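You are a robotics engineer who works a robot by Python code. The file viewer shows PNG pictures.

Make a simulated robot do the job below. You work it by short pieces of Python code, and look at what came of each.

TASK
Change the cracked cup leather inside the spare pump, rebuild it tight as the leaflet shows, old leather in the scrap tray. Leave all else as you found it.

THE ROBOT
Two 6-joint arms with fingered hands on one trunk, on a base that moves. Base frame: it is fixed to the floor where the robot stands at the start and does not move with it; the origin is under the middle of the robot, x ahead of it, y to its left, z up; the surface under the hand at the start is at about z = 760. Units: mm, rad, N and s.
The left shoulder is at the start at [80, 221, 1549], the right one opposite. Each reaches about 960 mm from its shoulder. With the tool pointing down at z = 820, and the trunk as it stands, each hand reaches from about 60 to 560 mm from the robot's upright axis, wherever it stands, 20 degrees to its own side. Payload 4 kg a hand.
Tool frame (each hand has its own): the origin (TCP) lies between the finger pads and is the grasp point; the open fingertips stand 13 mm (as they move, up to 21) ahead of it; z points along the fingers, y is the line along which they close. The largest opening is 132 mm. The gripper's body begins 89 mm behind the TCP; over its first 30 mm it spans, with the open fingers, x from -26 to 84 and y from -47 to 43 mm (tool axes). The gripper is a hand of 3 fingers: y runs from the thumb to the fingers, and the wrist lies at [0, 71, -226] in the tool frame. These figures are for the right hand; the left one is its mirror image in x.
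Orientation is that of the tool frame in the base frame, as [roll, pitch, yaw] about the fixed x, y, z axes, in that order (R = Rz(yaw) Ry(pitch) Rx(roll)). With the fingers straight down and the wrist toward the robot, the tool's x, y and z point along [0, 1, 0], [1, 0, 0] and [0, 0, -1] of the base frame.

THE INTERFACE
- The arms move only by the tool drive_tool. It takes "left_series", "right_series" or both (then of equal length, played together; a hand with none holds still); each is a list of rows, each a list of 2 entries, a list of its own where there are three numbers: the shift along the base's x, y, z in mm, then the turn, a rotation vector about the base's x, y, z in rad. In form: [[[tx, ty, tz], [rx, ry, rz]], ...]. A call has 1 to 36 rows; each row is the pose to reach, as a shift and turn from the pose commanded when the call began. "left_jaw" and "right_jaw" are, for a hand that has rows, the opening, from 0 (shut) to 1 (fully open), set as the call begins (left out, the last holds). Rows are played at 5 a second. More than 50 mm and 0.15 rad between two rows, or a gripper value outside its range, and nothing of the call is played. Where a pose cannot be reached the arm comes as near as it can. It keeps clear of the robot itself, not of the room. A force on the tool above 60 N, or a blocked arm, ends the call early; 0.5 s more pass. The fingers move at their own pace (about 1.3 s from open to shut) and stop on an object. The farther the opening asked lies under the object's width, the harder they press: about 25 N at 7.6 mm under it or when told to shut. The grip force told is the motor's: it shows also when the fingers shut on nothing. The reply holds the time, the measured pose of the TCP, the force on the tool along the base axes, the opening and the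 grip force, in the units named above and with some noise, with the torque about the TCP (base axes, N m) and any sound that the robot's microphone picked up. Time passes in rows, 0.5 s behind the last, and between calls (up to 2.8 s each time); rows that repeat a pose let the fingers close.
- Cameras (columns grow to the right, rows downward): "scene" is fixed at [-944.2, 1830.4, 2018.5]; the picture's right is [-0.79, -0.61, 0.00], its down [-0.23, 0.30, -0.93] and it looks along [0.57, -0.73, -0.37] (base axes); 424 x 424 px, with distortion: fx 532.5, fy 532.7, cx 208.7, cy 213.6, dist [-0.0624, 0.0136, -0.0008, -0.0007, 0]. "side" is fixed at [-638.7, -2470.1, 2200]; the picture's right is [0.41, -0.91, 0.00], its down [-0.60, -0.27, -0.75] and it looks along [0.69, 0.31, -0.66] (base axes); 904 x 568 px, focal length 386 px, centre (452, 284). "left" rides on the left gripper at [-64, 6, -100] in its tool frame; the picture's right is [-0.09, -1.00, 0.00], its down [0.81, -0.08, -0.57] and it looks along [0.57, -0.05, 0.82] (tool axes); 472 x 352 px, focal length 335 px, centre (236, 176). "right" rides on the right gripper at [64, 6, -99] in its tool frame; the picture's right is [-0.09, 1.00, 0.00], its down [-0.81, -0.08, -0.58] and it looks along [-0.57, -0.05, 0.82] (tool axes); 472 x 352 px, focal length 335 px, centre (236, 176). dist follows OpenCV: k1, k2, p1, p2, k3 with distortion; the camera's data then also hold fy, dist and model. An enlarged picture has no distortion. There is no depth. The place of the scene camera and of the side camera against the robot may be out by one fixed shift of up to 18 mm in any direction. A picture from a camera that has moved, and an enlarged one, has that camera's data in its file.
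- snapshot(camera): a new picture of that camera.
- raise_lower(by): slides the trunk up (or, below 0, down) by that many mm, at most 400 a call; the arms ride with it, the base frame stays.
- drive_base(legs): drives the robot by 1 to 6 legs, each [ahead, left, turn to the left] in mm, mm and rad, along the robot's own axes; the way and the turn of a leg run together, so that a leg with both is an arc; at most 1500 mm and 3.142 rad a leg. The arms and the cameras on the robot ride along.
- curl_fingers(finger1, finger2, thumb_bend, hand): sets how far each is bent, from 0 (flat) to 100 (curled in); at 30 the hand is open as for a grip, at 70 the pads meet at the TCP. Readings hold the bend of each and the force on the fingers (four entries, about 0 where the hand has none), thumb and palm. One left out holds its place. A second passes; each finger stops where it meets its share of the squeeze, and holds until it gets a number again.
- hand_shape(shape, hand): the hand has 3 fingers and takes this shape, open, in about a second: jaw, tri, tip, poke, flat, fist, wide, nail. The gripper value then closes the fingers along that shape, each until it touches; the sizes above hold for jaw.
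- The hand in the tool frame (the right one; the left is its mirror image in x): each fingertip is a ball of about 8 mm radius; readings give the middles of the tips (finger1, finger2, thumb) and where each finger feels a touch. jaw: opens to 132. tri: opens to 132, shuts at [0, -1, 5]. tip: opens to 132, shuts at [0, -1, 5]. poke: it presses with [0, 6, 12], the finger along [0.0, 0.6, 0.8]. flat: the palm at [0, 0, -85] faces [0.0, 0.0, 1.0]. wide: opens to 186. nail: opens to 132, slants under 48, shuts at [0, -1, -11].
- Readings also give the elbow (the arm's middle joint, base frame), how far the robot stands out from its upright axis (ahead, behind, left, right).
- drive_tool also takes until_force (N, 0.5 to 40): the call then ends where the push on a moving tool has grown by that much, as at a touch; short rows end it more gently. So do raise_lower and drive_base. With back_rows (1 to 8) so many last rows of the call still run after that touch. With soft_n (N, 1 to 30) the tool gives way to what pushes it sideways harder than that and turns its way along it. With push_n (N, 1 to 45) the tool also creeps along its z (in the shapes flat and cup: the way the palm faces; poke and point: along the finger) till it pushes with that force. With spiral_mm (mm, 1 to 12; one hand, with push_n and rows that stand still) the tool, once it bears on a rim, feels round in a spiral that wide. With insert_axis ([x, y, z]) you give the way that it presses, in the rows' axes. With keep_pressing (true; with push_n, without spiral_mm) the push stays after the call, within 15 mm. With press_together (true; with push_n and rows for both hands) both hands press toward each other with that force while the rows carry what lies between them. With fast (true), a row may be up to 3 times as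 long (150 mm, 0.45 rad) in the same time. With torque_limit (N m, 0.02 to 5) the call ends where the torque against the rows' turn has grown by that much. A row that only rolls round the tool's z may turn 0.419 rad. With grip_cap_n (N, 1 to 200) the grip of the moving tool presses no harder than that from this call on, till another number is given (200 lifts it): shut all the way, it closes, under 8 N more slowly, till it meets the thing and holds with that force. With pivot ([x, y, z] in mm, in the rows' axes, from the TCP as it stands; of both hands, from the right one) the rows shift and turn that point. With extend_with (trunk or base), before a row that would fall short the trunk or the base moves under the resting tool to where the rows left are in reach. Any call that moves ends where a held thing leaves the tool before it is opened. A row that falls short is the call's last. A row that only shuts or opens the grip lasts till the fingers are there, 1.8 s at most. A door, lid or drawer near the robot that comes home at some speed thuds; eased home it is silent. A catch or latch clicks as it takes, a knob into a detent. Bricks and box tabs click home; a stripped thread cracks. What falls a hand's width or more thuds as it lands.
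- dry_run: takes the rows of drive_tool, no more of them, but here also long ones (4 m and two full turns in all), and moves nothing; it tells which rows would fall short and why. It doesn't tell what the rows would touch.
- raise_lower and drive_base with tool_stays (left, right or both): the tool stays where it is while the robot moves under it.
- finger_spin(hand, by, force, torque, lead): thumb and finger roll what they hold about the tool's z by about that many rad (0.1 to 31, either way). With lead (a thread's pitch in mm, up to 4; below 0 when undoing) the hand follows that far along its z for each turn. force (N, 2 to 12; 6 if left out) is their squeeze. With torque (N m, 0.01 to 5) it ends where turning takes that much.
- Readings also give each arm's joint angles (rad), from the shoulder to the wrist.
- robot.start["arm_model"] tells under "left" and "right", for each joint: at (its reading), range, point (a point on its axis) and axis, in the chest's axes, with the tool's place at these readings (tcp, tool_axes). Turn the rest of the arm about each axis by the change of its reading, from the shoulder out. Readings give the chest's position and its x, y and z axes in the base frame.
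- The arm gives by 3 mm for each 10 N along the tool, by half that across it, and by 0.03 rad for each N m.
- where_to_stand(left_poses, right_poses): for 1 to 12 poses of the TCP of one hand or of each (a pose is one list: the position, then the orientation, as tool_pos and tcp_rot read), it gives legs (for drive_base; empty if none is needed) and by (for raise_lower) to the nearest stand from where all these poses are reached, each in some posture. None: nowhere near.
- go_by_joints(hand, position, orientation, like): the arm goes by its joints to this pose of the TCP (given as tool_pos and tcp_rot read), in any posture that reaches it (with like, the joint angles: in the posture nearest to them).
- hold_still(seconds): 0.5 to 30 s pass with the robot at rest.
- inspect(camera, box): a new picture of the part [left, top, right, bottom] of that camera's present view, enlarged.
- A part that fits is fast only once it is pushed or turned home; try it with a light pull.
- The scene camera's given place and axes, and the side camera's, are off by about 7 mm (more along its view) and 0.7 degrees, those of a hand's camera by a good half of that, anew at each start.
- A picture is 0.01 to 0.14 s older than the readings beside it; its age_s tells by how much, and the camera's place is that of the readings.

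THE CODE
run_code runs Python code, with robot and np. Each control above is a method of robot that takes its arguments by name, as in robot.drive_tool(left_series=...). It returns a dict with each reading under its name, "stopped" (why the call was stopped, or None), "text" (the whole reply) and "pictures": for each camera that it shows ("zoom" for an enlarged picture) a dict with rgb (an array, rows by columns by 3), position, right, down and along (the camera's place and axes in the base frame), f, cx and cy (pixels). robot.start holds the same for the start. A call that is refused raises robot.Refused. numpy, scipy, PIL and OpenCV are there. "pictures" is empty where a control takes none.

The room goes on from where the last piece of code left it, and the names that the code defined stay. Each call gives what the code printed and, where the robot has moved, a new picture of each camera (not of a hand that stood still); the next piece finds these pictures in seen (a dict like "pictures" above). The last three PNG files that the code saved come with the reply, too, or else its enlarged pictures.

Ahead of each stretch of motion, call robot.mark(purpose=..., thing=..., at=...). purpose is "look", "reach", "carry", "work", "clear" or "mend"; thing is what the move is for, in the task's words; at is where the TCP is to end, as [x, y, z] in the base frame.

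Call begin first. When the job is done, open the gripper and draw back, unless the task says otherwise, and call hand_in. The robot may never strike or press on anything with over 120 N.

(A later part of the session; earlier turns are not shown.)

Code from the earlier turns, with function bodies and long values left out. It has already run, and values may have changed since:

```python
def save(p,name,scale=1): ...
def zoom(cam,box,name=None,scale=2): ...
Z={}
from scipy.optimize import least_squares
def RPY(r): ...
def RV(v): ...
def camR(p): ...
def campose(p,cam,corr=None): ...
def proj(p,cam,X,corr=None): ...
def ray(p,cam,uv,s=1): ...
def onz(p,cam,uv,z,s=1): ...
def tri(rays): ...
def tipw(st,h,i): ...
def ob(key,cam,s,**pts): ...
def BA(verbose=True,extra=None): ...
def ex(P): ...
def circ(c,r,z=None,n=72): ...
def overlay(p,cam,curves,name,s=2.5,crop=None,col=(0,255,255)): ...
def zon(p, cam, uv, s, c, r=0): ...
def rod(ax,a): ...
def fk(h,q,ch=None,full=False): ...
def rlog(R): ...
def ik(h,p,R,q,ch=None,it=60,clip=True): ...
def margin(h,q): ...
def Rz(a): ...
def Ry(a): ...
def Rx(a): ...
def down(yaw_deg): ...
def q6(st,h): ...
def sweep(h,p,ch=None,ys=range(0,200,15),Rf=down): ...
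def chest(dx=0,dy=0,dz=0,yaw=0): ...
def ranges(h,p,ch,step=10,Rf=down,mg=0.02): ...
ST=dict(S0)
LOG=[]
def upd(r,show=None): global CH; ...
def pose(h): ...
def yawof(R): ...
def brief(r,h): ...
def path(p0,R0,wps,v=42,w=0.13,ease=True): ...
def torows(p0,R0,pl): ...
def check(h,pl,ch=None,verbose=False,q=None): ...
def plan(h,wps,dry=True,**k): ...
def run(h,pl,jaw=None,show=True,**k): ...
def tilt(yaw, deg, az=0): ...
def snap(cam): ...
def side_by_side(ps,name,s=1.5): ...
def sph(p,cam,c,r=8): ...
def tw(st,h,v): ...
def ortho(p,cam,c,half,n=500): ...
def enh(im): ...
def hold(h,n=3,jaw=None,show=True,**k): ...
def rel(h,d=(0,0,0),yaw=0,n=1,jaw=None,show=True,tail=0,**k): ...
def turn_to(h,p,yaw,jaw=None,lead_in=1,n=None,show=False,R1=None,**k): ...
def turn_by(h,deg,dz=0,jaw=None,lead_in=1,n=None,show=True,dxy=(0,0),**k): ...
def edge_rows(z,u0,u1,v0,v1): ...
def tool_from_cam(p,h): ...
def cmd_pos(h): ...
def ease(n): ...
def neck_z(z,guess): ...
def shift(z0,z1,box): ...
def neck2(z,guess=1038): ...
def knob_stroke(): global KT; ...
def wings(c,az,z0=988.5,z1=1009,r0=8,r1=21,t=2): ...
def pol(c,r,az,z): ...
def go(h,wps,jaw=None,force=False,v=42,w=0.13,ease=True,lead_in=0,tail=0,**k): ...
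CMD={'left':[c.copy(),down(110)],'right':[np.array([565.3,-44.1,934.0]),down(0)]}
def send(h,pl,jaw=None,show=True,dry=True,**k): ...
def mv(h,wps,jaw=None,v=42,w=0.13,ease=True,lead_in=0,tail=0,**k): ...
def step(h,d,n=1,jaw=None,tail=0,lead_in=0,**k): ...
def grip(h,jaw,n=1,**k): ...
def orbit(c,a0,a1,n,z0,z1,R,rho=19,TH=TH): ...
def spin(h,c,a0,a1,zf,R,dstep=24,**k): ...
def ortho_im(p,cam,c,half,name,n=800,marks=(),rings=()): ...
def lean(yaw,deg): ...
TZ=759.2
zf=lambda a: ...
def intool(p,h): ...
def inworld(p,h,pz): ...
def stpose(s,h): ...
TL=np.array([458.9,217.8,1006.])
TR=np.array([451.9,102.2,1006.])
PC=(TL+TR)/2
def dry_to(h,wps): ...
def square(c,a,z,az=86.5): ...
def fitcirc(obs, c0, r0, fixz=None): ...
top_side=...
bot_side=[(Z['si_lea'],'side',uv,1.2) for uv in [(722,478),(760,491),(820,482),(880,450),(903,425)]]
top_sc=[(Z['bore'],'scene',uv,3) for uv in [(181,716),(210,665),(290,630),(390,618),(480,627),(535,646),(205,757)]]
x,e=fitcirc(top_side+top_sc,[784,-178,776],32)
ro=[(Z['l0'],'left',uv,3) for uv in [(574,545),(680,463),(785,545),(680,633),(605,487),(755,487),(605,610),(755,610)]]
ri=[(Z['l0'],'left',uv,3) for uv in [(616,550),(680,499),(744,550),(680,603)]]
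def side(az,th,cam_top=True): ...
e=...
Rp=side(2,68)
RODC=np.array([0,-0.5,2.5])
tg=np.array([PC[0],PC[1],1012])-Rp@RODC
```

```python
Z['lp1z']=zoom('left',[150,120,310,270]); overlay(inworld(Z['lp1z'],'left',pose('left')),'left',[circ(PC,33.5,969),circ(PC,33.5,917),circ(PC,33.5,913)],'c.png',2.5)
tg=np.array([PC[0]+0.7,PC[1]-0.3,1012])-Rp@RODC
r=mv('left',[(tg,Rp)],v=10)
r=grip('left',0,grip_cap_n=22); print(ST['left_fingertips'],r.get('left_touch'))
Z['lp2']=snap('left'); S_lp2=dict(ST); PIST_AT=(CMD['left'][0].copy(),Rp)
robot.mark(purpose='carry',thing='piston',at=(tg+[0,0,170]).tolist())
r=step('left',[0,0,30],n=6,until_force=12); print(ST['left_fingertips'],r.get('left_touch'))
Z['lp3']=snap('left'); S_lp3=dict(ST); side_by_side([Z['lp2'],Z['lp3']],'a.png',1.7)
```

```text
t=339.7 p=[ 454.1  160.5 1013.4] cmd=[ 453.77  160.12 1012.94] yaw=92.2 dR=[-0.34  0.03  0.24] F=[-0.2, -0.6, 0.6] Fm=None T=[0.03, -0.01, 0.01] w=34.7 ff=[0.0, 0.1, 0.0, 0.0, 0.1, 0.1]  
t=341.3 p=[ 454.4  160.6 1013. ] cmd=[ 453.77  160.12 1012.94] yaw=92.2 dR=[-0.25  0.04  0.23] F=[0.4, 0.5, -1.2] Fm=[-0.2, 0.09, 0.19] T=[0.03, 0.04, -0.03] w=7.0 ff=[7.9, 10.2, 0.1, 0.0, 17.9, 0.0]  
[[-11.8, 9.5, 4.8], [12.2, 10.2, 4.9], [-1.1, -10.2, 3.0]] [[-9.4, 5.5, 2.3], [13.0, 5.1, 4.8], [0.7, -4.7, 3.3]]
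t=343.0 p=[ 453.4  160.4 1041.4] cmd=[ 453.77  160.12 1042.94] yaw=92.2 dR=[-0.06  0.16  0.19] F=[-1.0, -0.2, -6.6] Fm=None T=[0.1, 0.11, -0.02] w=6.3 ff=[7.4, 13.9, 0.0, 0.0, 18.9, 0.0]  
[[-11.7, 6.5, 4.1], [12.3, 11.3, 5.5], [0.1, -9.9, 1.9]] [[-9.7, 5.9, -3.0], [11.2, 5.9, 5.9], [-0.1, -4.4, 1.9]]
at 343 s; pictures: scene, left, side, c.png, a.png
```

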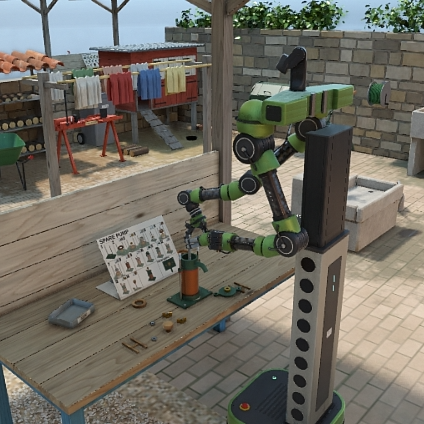

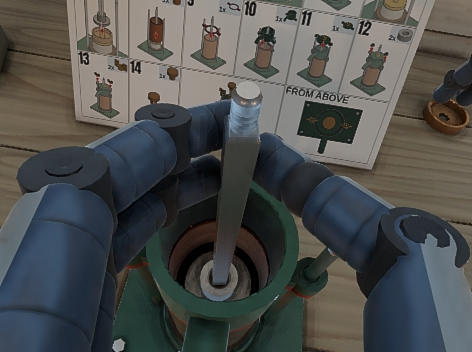

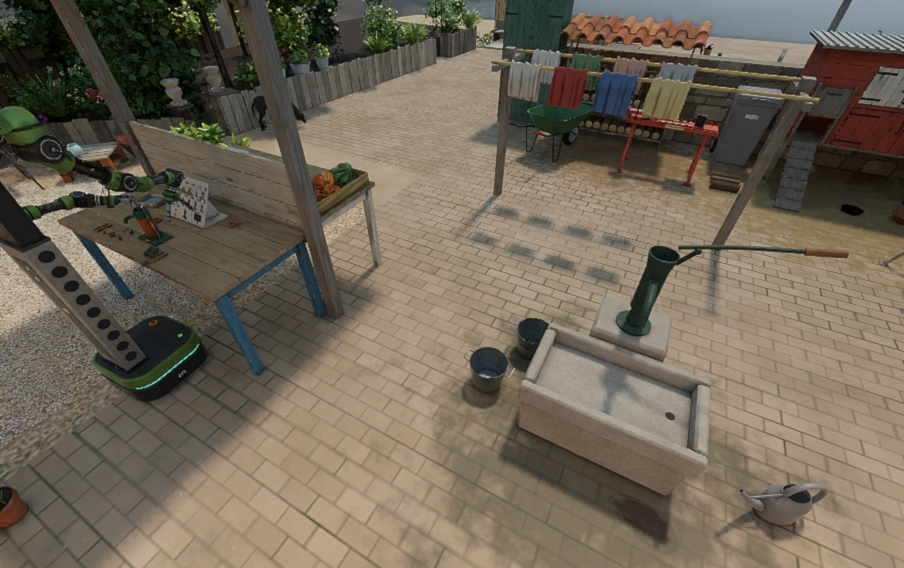

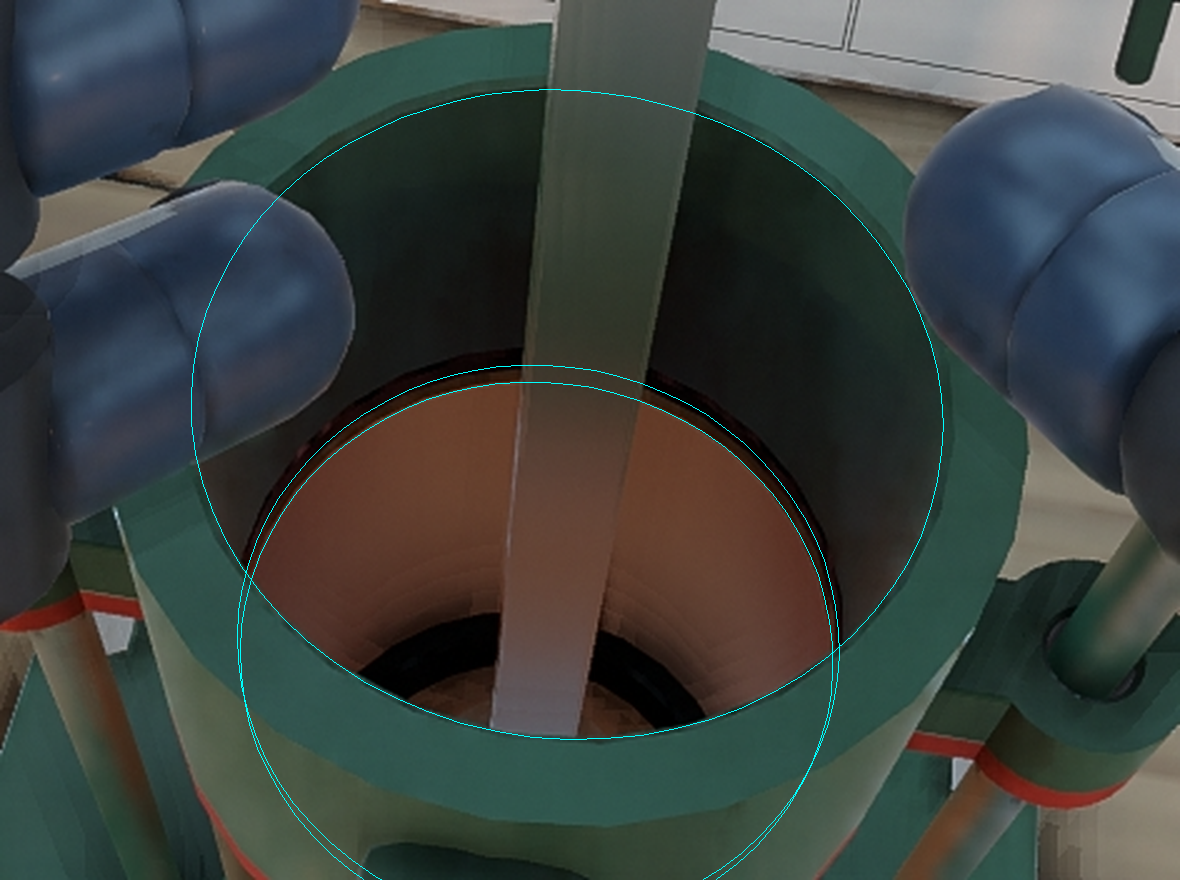

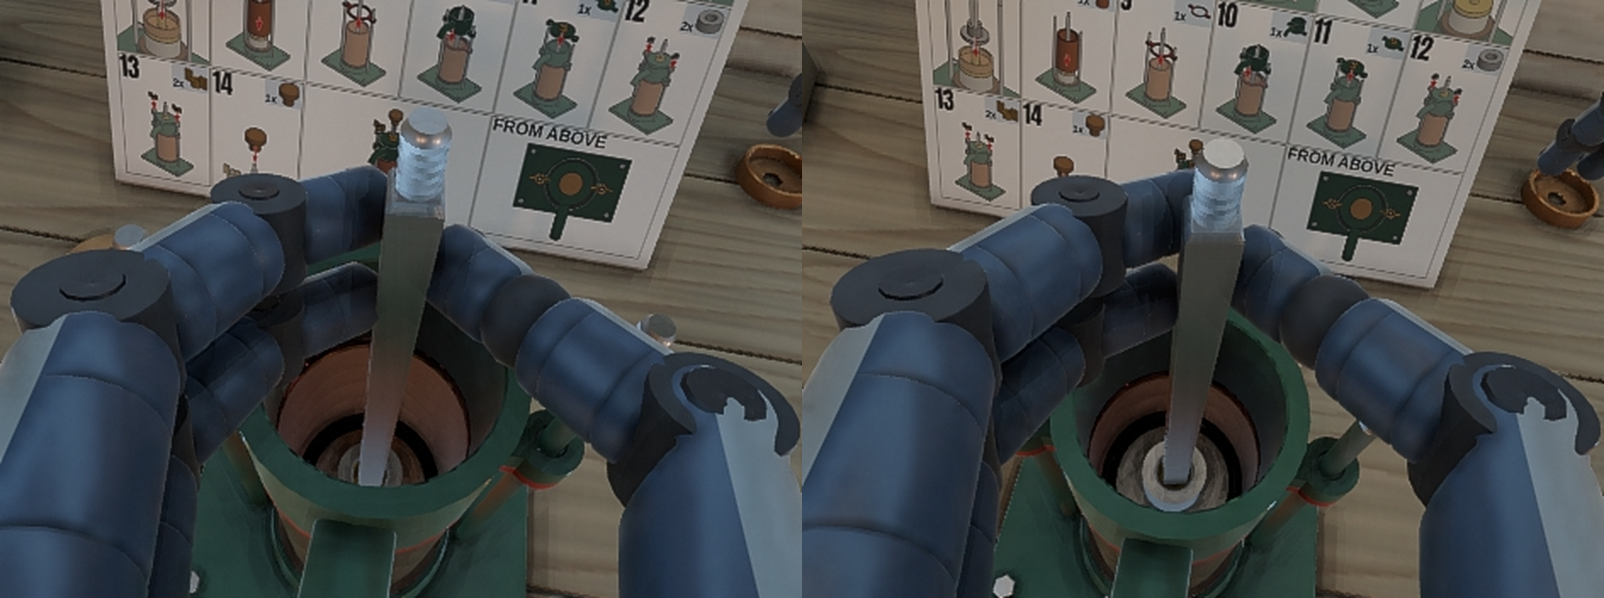

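```python
robot.mark(purpose='mend',thing='piston',at=PIST_AT[0].tolist())
r=step('left',[0,0,-30.5],n=6,until_force=7); print(ST['left_fingertips'],r.get('left_touch'))
r=grip('left',26)
Rp=side(2,78); fw=np.array([np.cos(np.radians(2)),np.sin(np.radians(2)),0])
tg=np.array([PC[0]+0.3,PC[1]-0.3,1013])-fw*4.8+Rp[:,1]*0.3
r=mv('left',[(tg,Rp)],w=0.08)
Z['lp4']=snap('left'); S_lp4=dict(ST); Z['sp4']=zoom('side',[122,186,158,214]); Z['sp4b']=zoom('scene',[172,232,208,268])
overlay(inworld(Z['lp4'],'left',pose('left')),'left',[circ(PC,41,969),square(PC,10,1034,92),square(PC,10,1012,92),circ(PC,3,1050.5),TL,TR]+[tipw(ST,'left',i) for i in range(3)],'a.png',2.5)
overlay(Z['sp4'],'side',[square(PC,10,1034,92),circ(PC,3,1050.5),TL,TR]+[tipw(ST,'left',i) for i in range(3)],'b.png',1.5)
overlay(Z['sp4b'],'scene',[square(PC,10,1034,92),circ(PC,3,1050.5),TL,TR]+[tipw(ST,'left',i) for i in range(3)],'c.png',2.5)
```

```text
t=345.1 p=[ 456.5  159.3 1016. ] cmd=[ 453.88  160.13 1016.46] yaw=92.2 dR=[0.03 0.16 0.18] F=[-0.2, 0.9, -3.0] Fm=None T=[0.11, 0.11, -0.02] w=6.9 ff=[7.4, 15.1, 0.0, 0.1, 19.7, 0.0] STOP stopped in row 6 (left hand): the force on the tool changed by as much 
[[-11.7, 6.5, 4.1], [12.2, 10.2, 5.4], [0.1, -9.9, 1.9]] [[-10.0, 6.5, -3.2], [10.9, 4.6, 5.4], [-0.3, -4.4, 1.9]]
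t=346.5 p=[ 455.8  159.9 1014.6] cmd=[ 453.88  160.13 1016.46] yaw=92.1 dR=[-0.1  -0.01  0.08] F=[0.8, 0.1, -0.1] Fm=[0.46, -0.09, -0.58] T=[0.0, 0.03, 0.0] w=26.0 ff=[0.0, 0.1, 0.0, 0.0, 0.0, 0.0]  
t=347.9 p=[ 450.8  158.2 1012.2] cmd=[ 450.89  159.83 1013.  ] yaw=92.2 dR=[-0.35  0.06  0.21] F=[-0.4, 0.8, -0.3] Fm=None T=[0.0, 0.02, -0.01] w=26.1 ff=[0.1, 0.0, 0.0, 0.0, 0.0, 0.1]
at 348 s; pictures: scene, left, side, a.png, b.png, c.png
```

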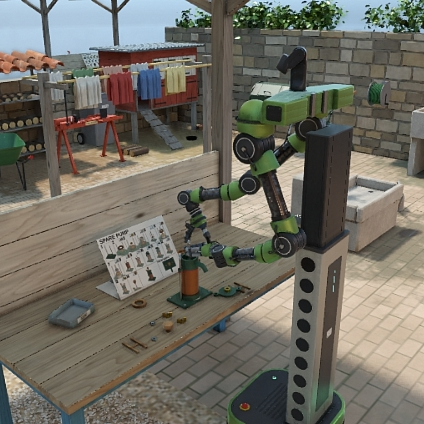

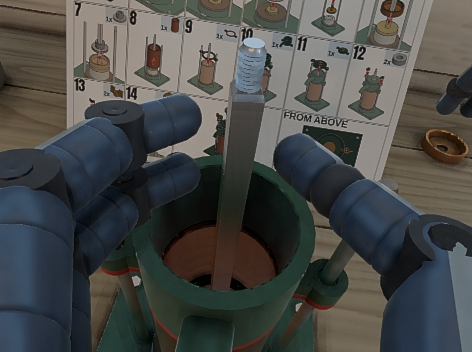

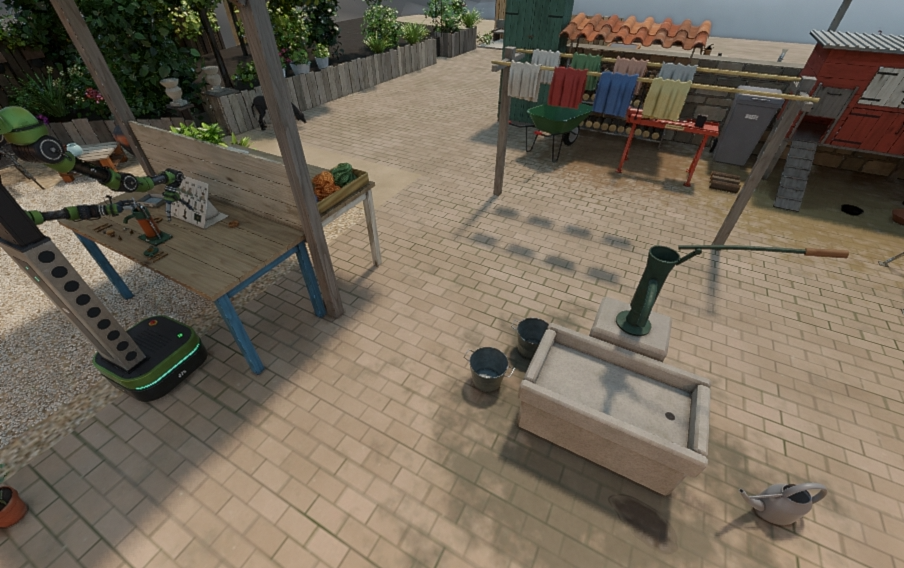

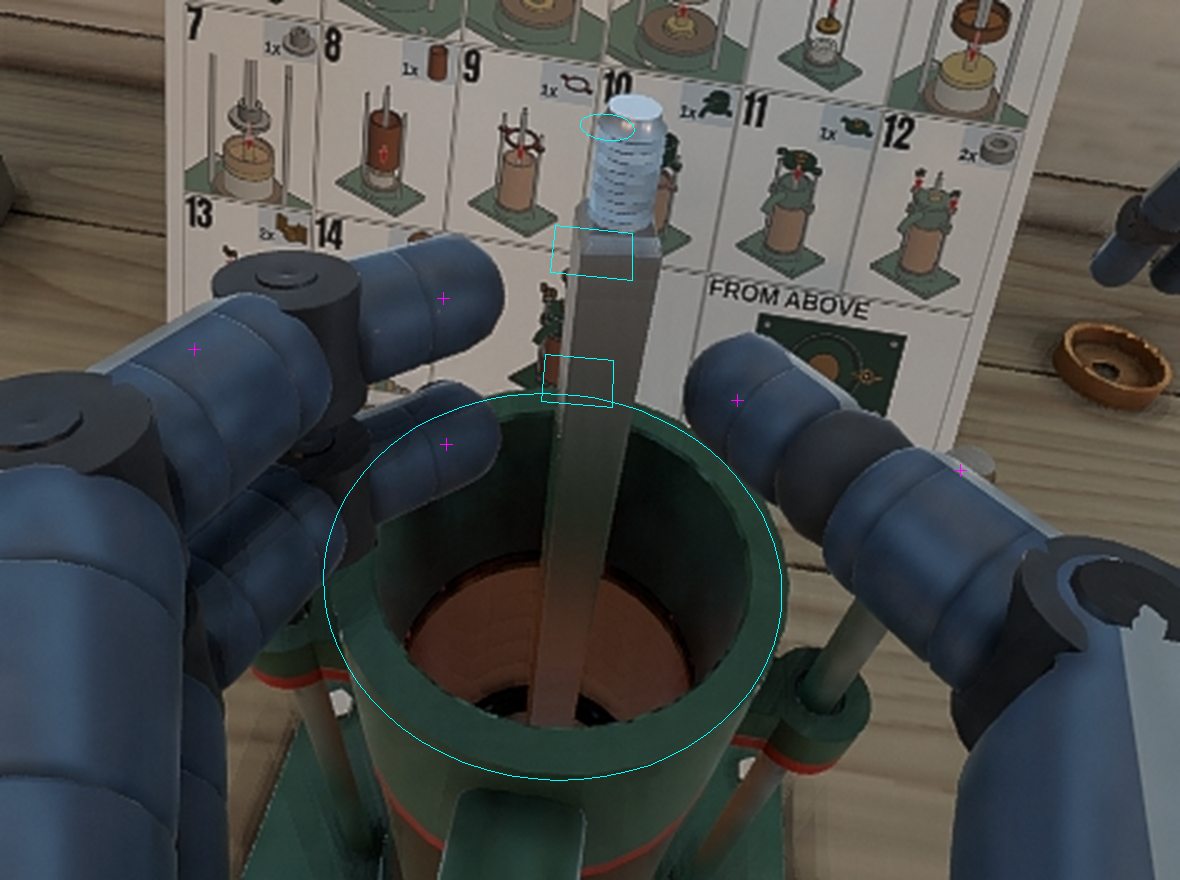

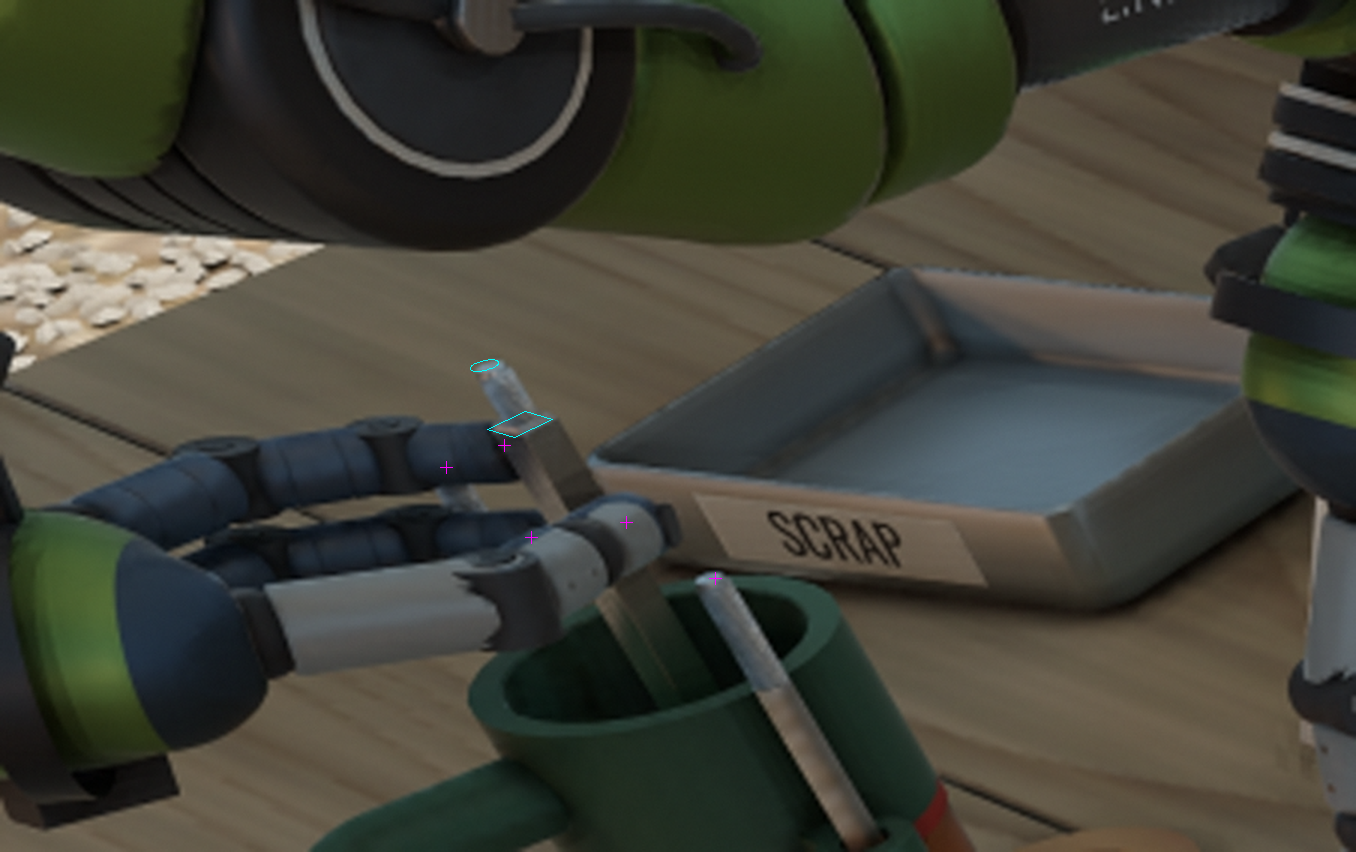

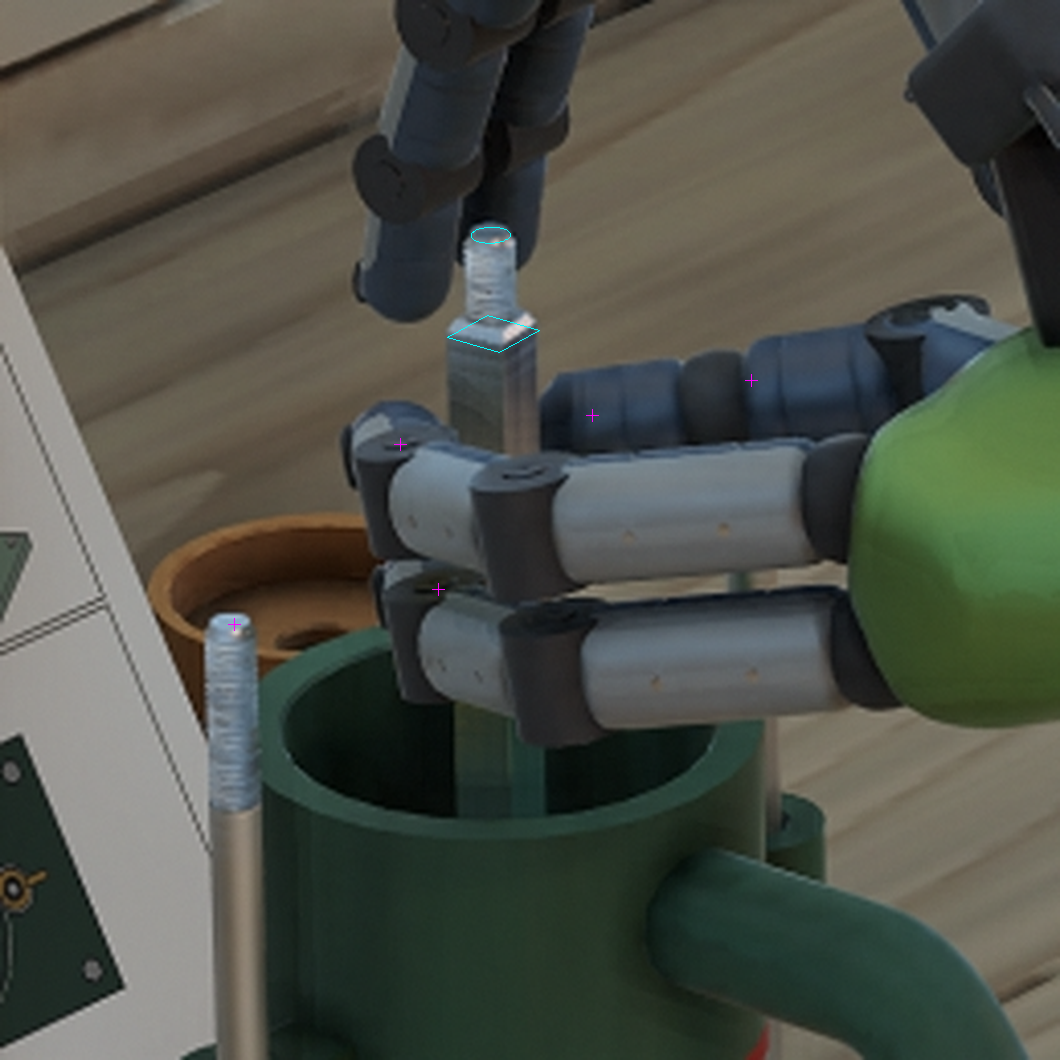

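```python
r=step('left',[0.9,-1.2,0],n=1,jaw=0,tail=3,grip_cap_n=18); print(ST['left_fingertips'],r.get('left_touch'))
Z['lp5']=snap('left'); S_lp5=dict(ST); PIST_AT=(CMD['left'][0].copy(),Rp)
robot.mark(purpose='carry',thing='piston',at=(CMD['left'][0]+[0,0,170]).tolist())
r=step('left',[0,0,30],n=6,until_force=12); print(ST['left_fingertips'],r.get('left_touch'))
Z['lp6']=snap('left'); S_lp6=dict(ST); side_by_side([Z['lp5'],Z['lp6']],'a.png',1.7)
```

```text
t=349.8 p=[ 452.2  158.9 1013.6] cmd=[ 451.79  158.63 1013.  ] yaw=92.2 dR=[-0.35  0.06  0.21] F=[0.0, -1.4, 1.4] Fm=[-0.05, -0.21, 0.37] T=[0.01, -0.01, 0.06] w=6.6 ff=[8.7, 7.6, 0.0, 0.0, 17.3, 0.0]  
[[-12.0, 10.9, 5.3], [12.2, 10.8, 5.3], [0.1, -10.2, 3.5]] [[-11.4, 6.3, 6.6], [10.6, 6.5, 4.7], [0.5, -4.1, 2.8]]
t=351.5 p=[ 450.9  161.  1042.2] cmd=[ 451.79  158.63 1043.  ] yaw=92.2 dR=[-0.32  0.29  0.15] F=[0.1, -0.6, -5.4] Fm=None T=[0.01, 0.03, 0.01] w=6.7 ff=[8.6, 8.4, 0.1, 0.0, 17.0, 0.0]  
[[-12.0, 10.9, 5.3], [12.2, 10.8, 5.3], [0.1, -10.2, 3.5]] [[-12.2, 6.0, 4.8], [11.6, 6.3, 4.7], [0.0, -4.3, 2.3]]
at 351 s; pictures: scene, left, side, a.png
```

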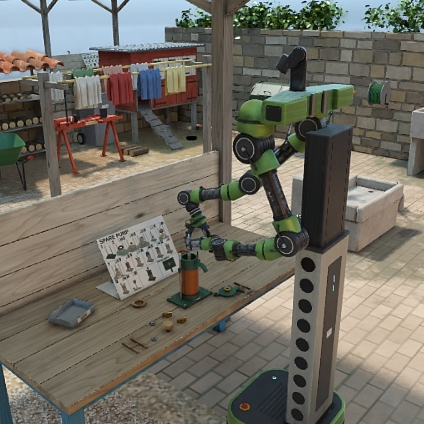

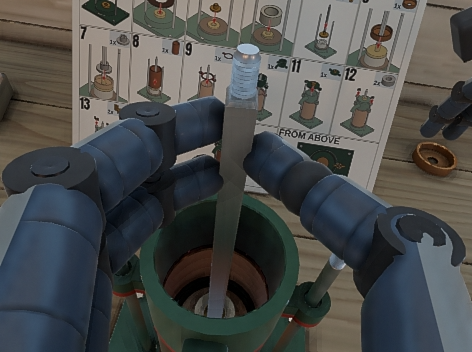

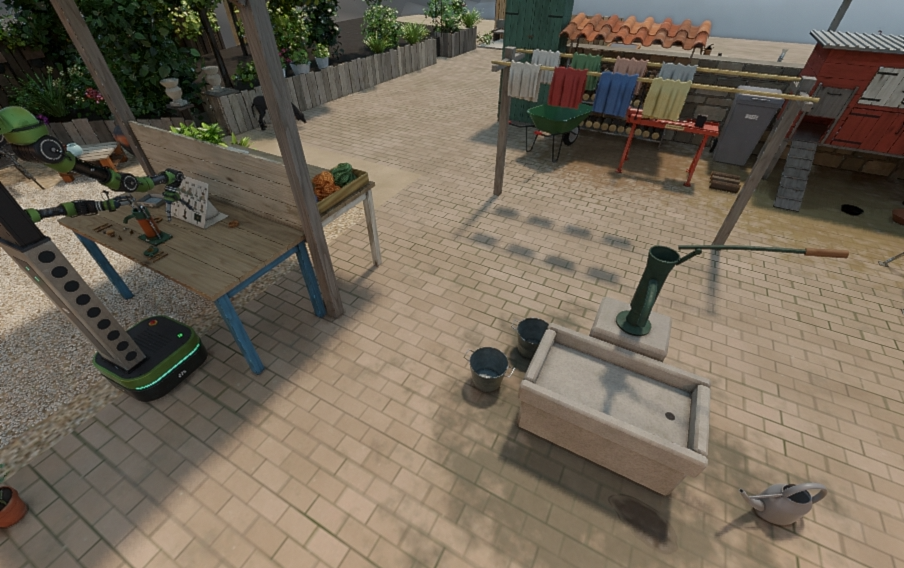

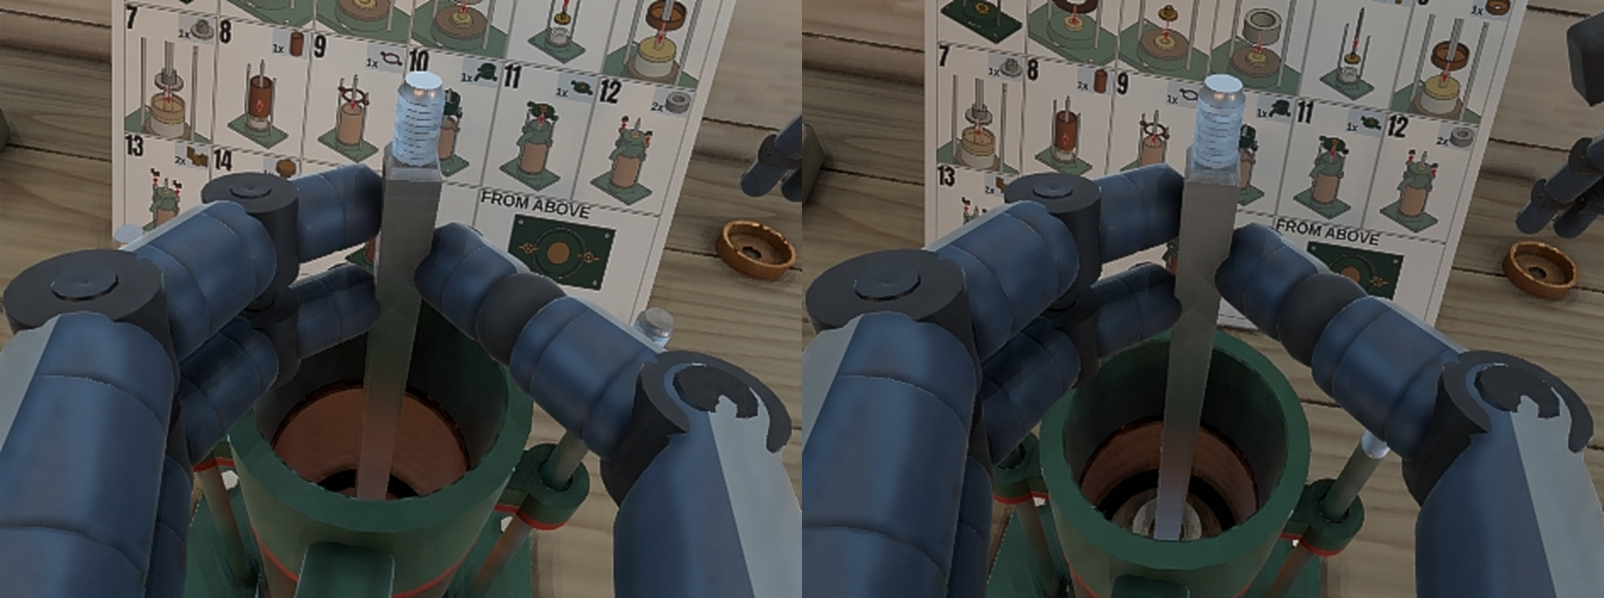

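```python
p0,R0=CMD['left']; print(robot.dry_run(left_series=[[[0,0,70],[0,0,0]],[[0,0,150],[0,0,0]]])['text'].split('\n')[0])
r=step('left',[0,0,135],n=14,until_force=4); print(ST['left_fingertips'],r.get('left_touch'))
Z['lp7']=snap('left'); S_lp7=dict(ST); side_by_side([Z['lp6'],Z['lp7']],'a.png',1.7)
Z['sp7']=zoom('scene',[168,228,212,272],'b.png',2.5); Z['sp7s']=zoom('side',[122,186,158,214],'c.png',1.5)
```

```text
every row is in reach
t=355.2 p=[ 450.4  159.9 1113.2] cmd=[ 451.79  158.58 1111.75] yaw=92.2 dR=[-0.32  0.23  0.21] F=[0.3, -0.6, -6.6] Fm=None T=[-0.01, 0.06, -0.02] w=6.0 ff=[8.6, 7.8, 0.1, 0.1, 16.2, 0.1] STOP stopped in row 9 (left hand): the force on the tool changed by as much 
[[-11.8, 9.1, 5.7], [12.6, 9.3, 4.4], [0.4, -10.8, 4.4]] [[-10.4, 4.6, 5.2], [12.3, 5.2, 4.4], [-0.5, -5.0, 3.5]]
at 355 s; pictures: scene, left, side, a.png, b.png, c.png
```

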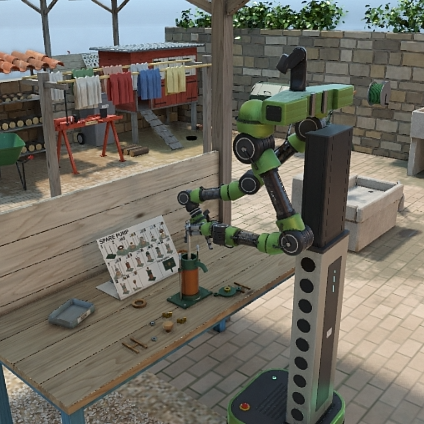

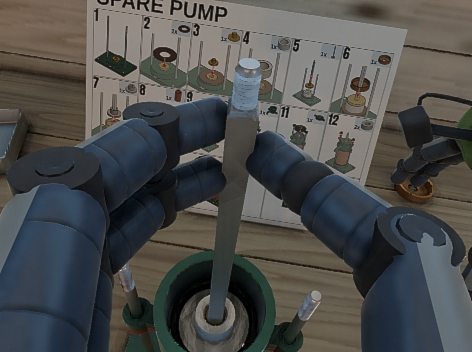

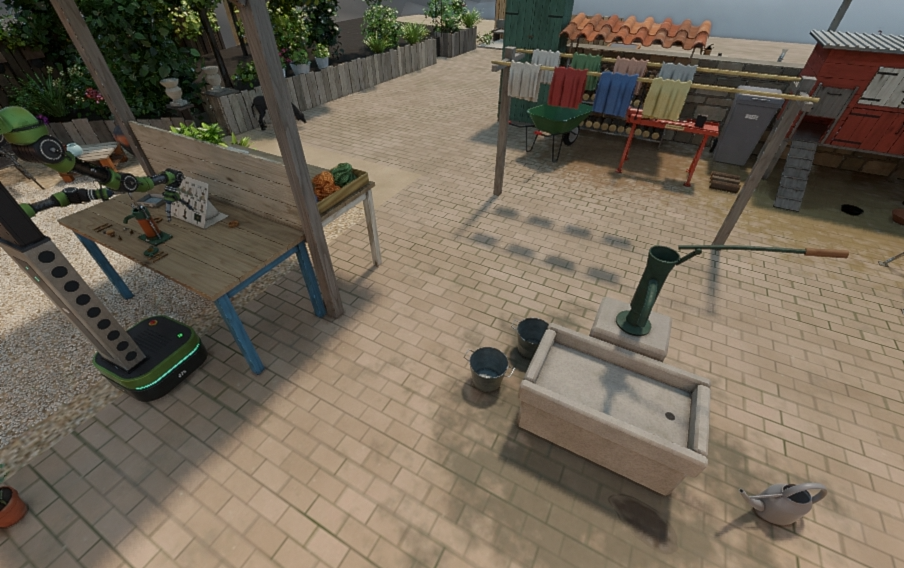

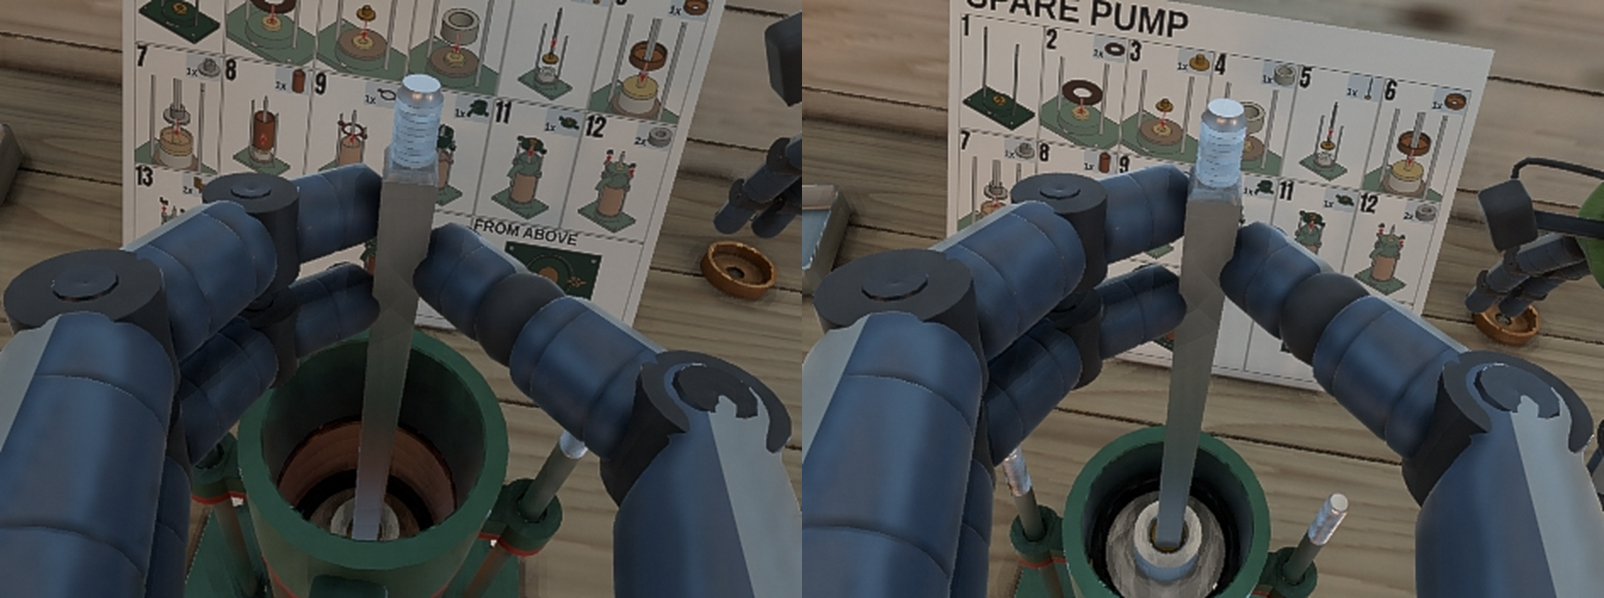

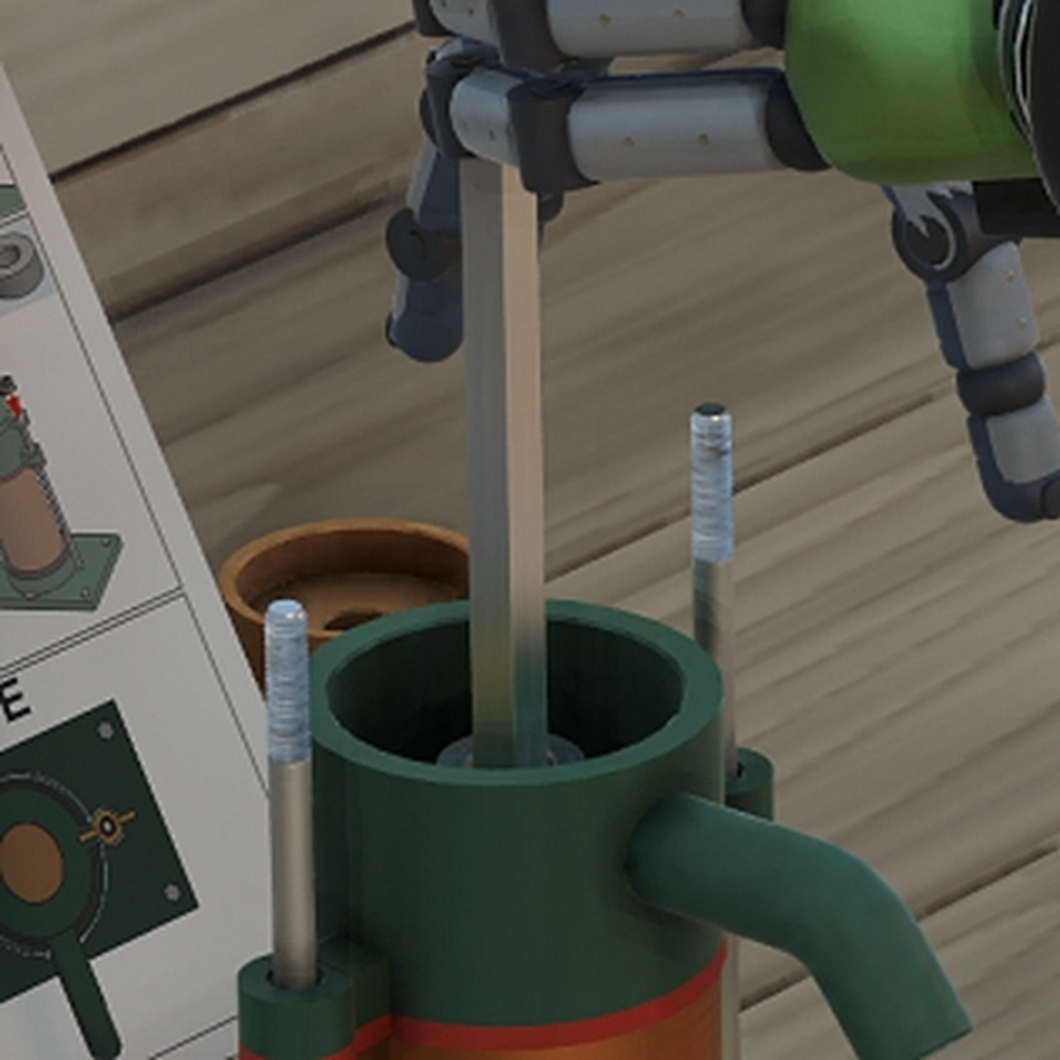

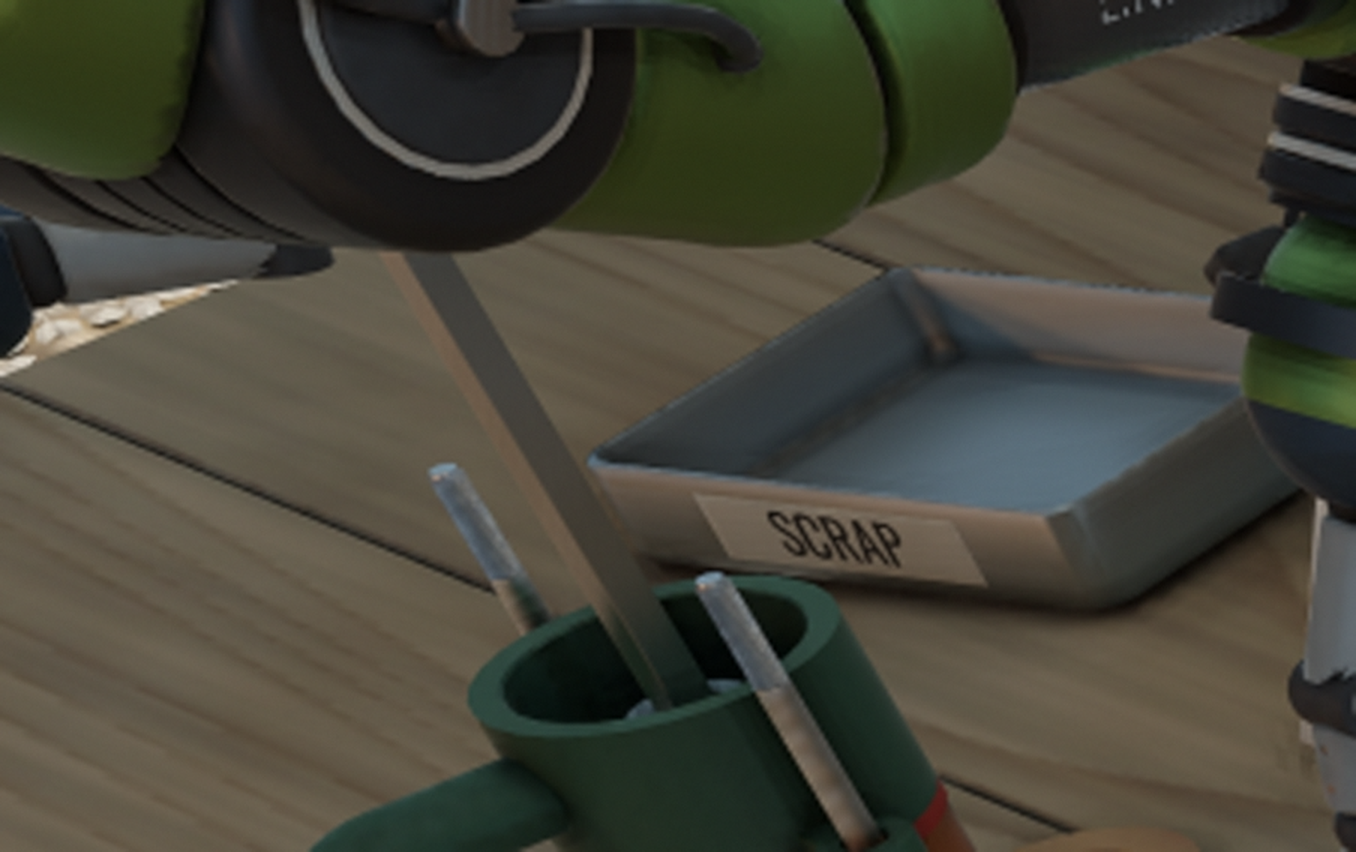

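```python
import inspect as _i
print(CMD)
print(pose('left'))
a=zoom('scene',[160,205,230,275],'a1.png')
b=zoom('side',[110,170,170,220],'a2.png')
c=zoom('left',[0,0,472,352],'a3.png')
```

```text
{'left': [array([ 451.79,  158.58, 1111.75]), array([[-0.21, -0.03,  0.98],
       [-0.01,  1.  ,  0.03],
       [-0.98,  0.  , -0.21]])], 'right': [array([565.3, -44.1, 934. ]), array([[ 0.,  1.,  0.],
       [ 1.,  0.,  0.],
       [ 0.,  0., -1.]])]}
(array([ 450.4,  159.9, 1113.2]), array([[-0.21, -0.04,  0.98],
       [-0.01,  1.  ,  0.04],
       [-0.98, -0.01, -0.21]]))
at 355 s; pictures: a1.png, a2.png, a3.png
```

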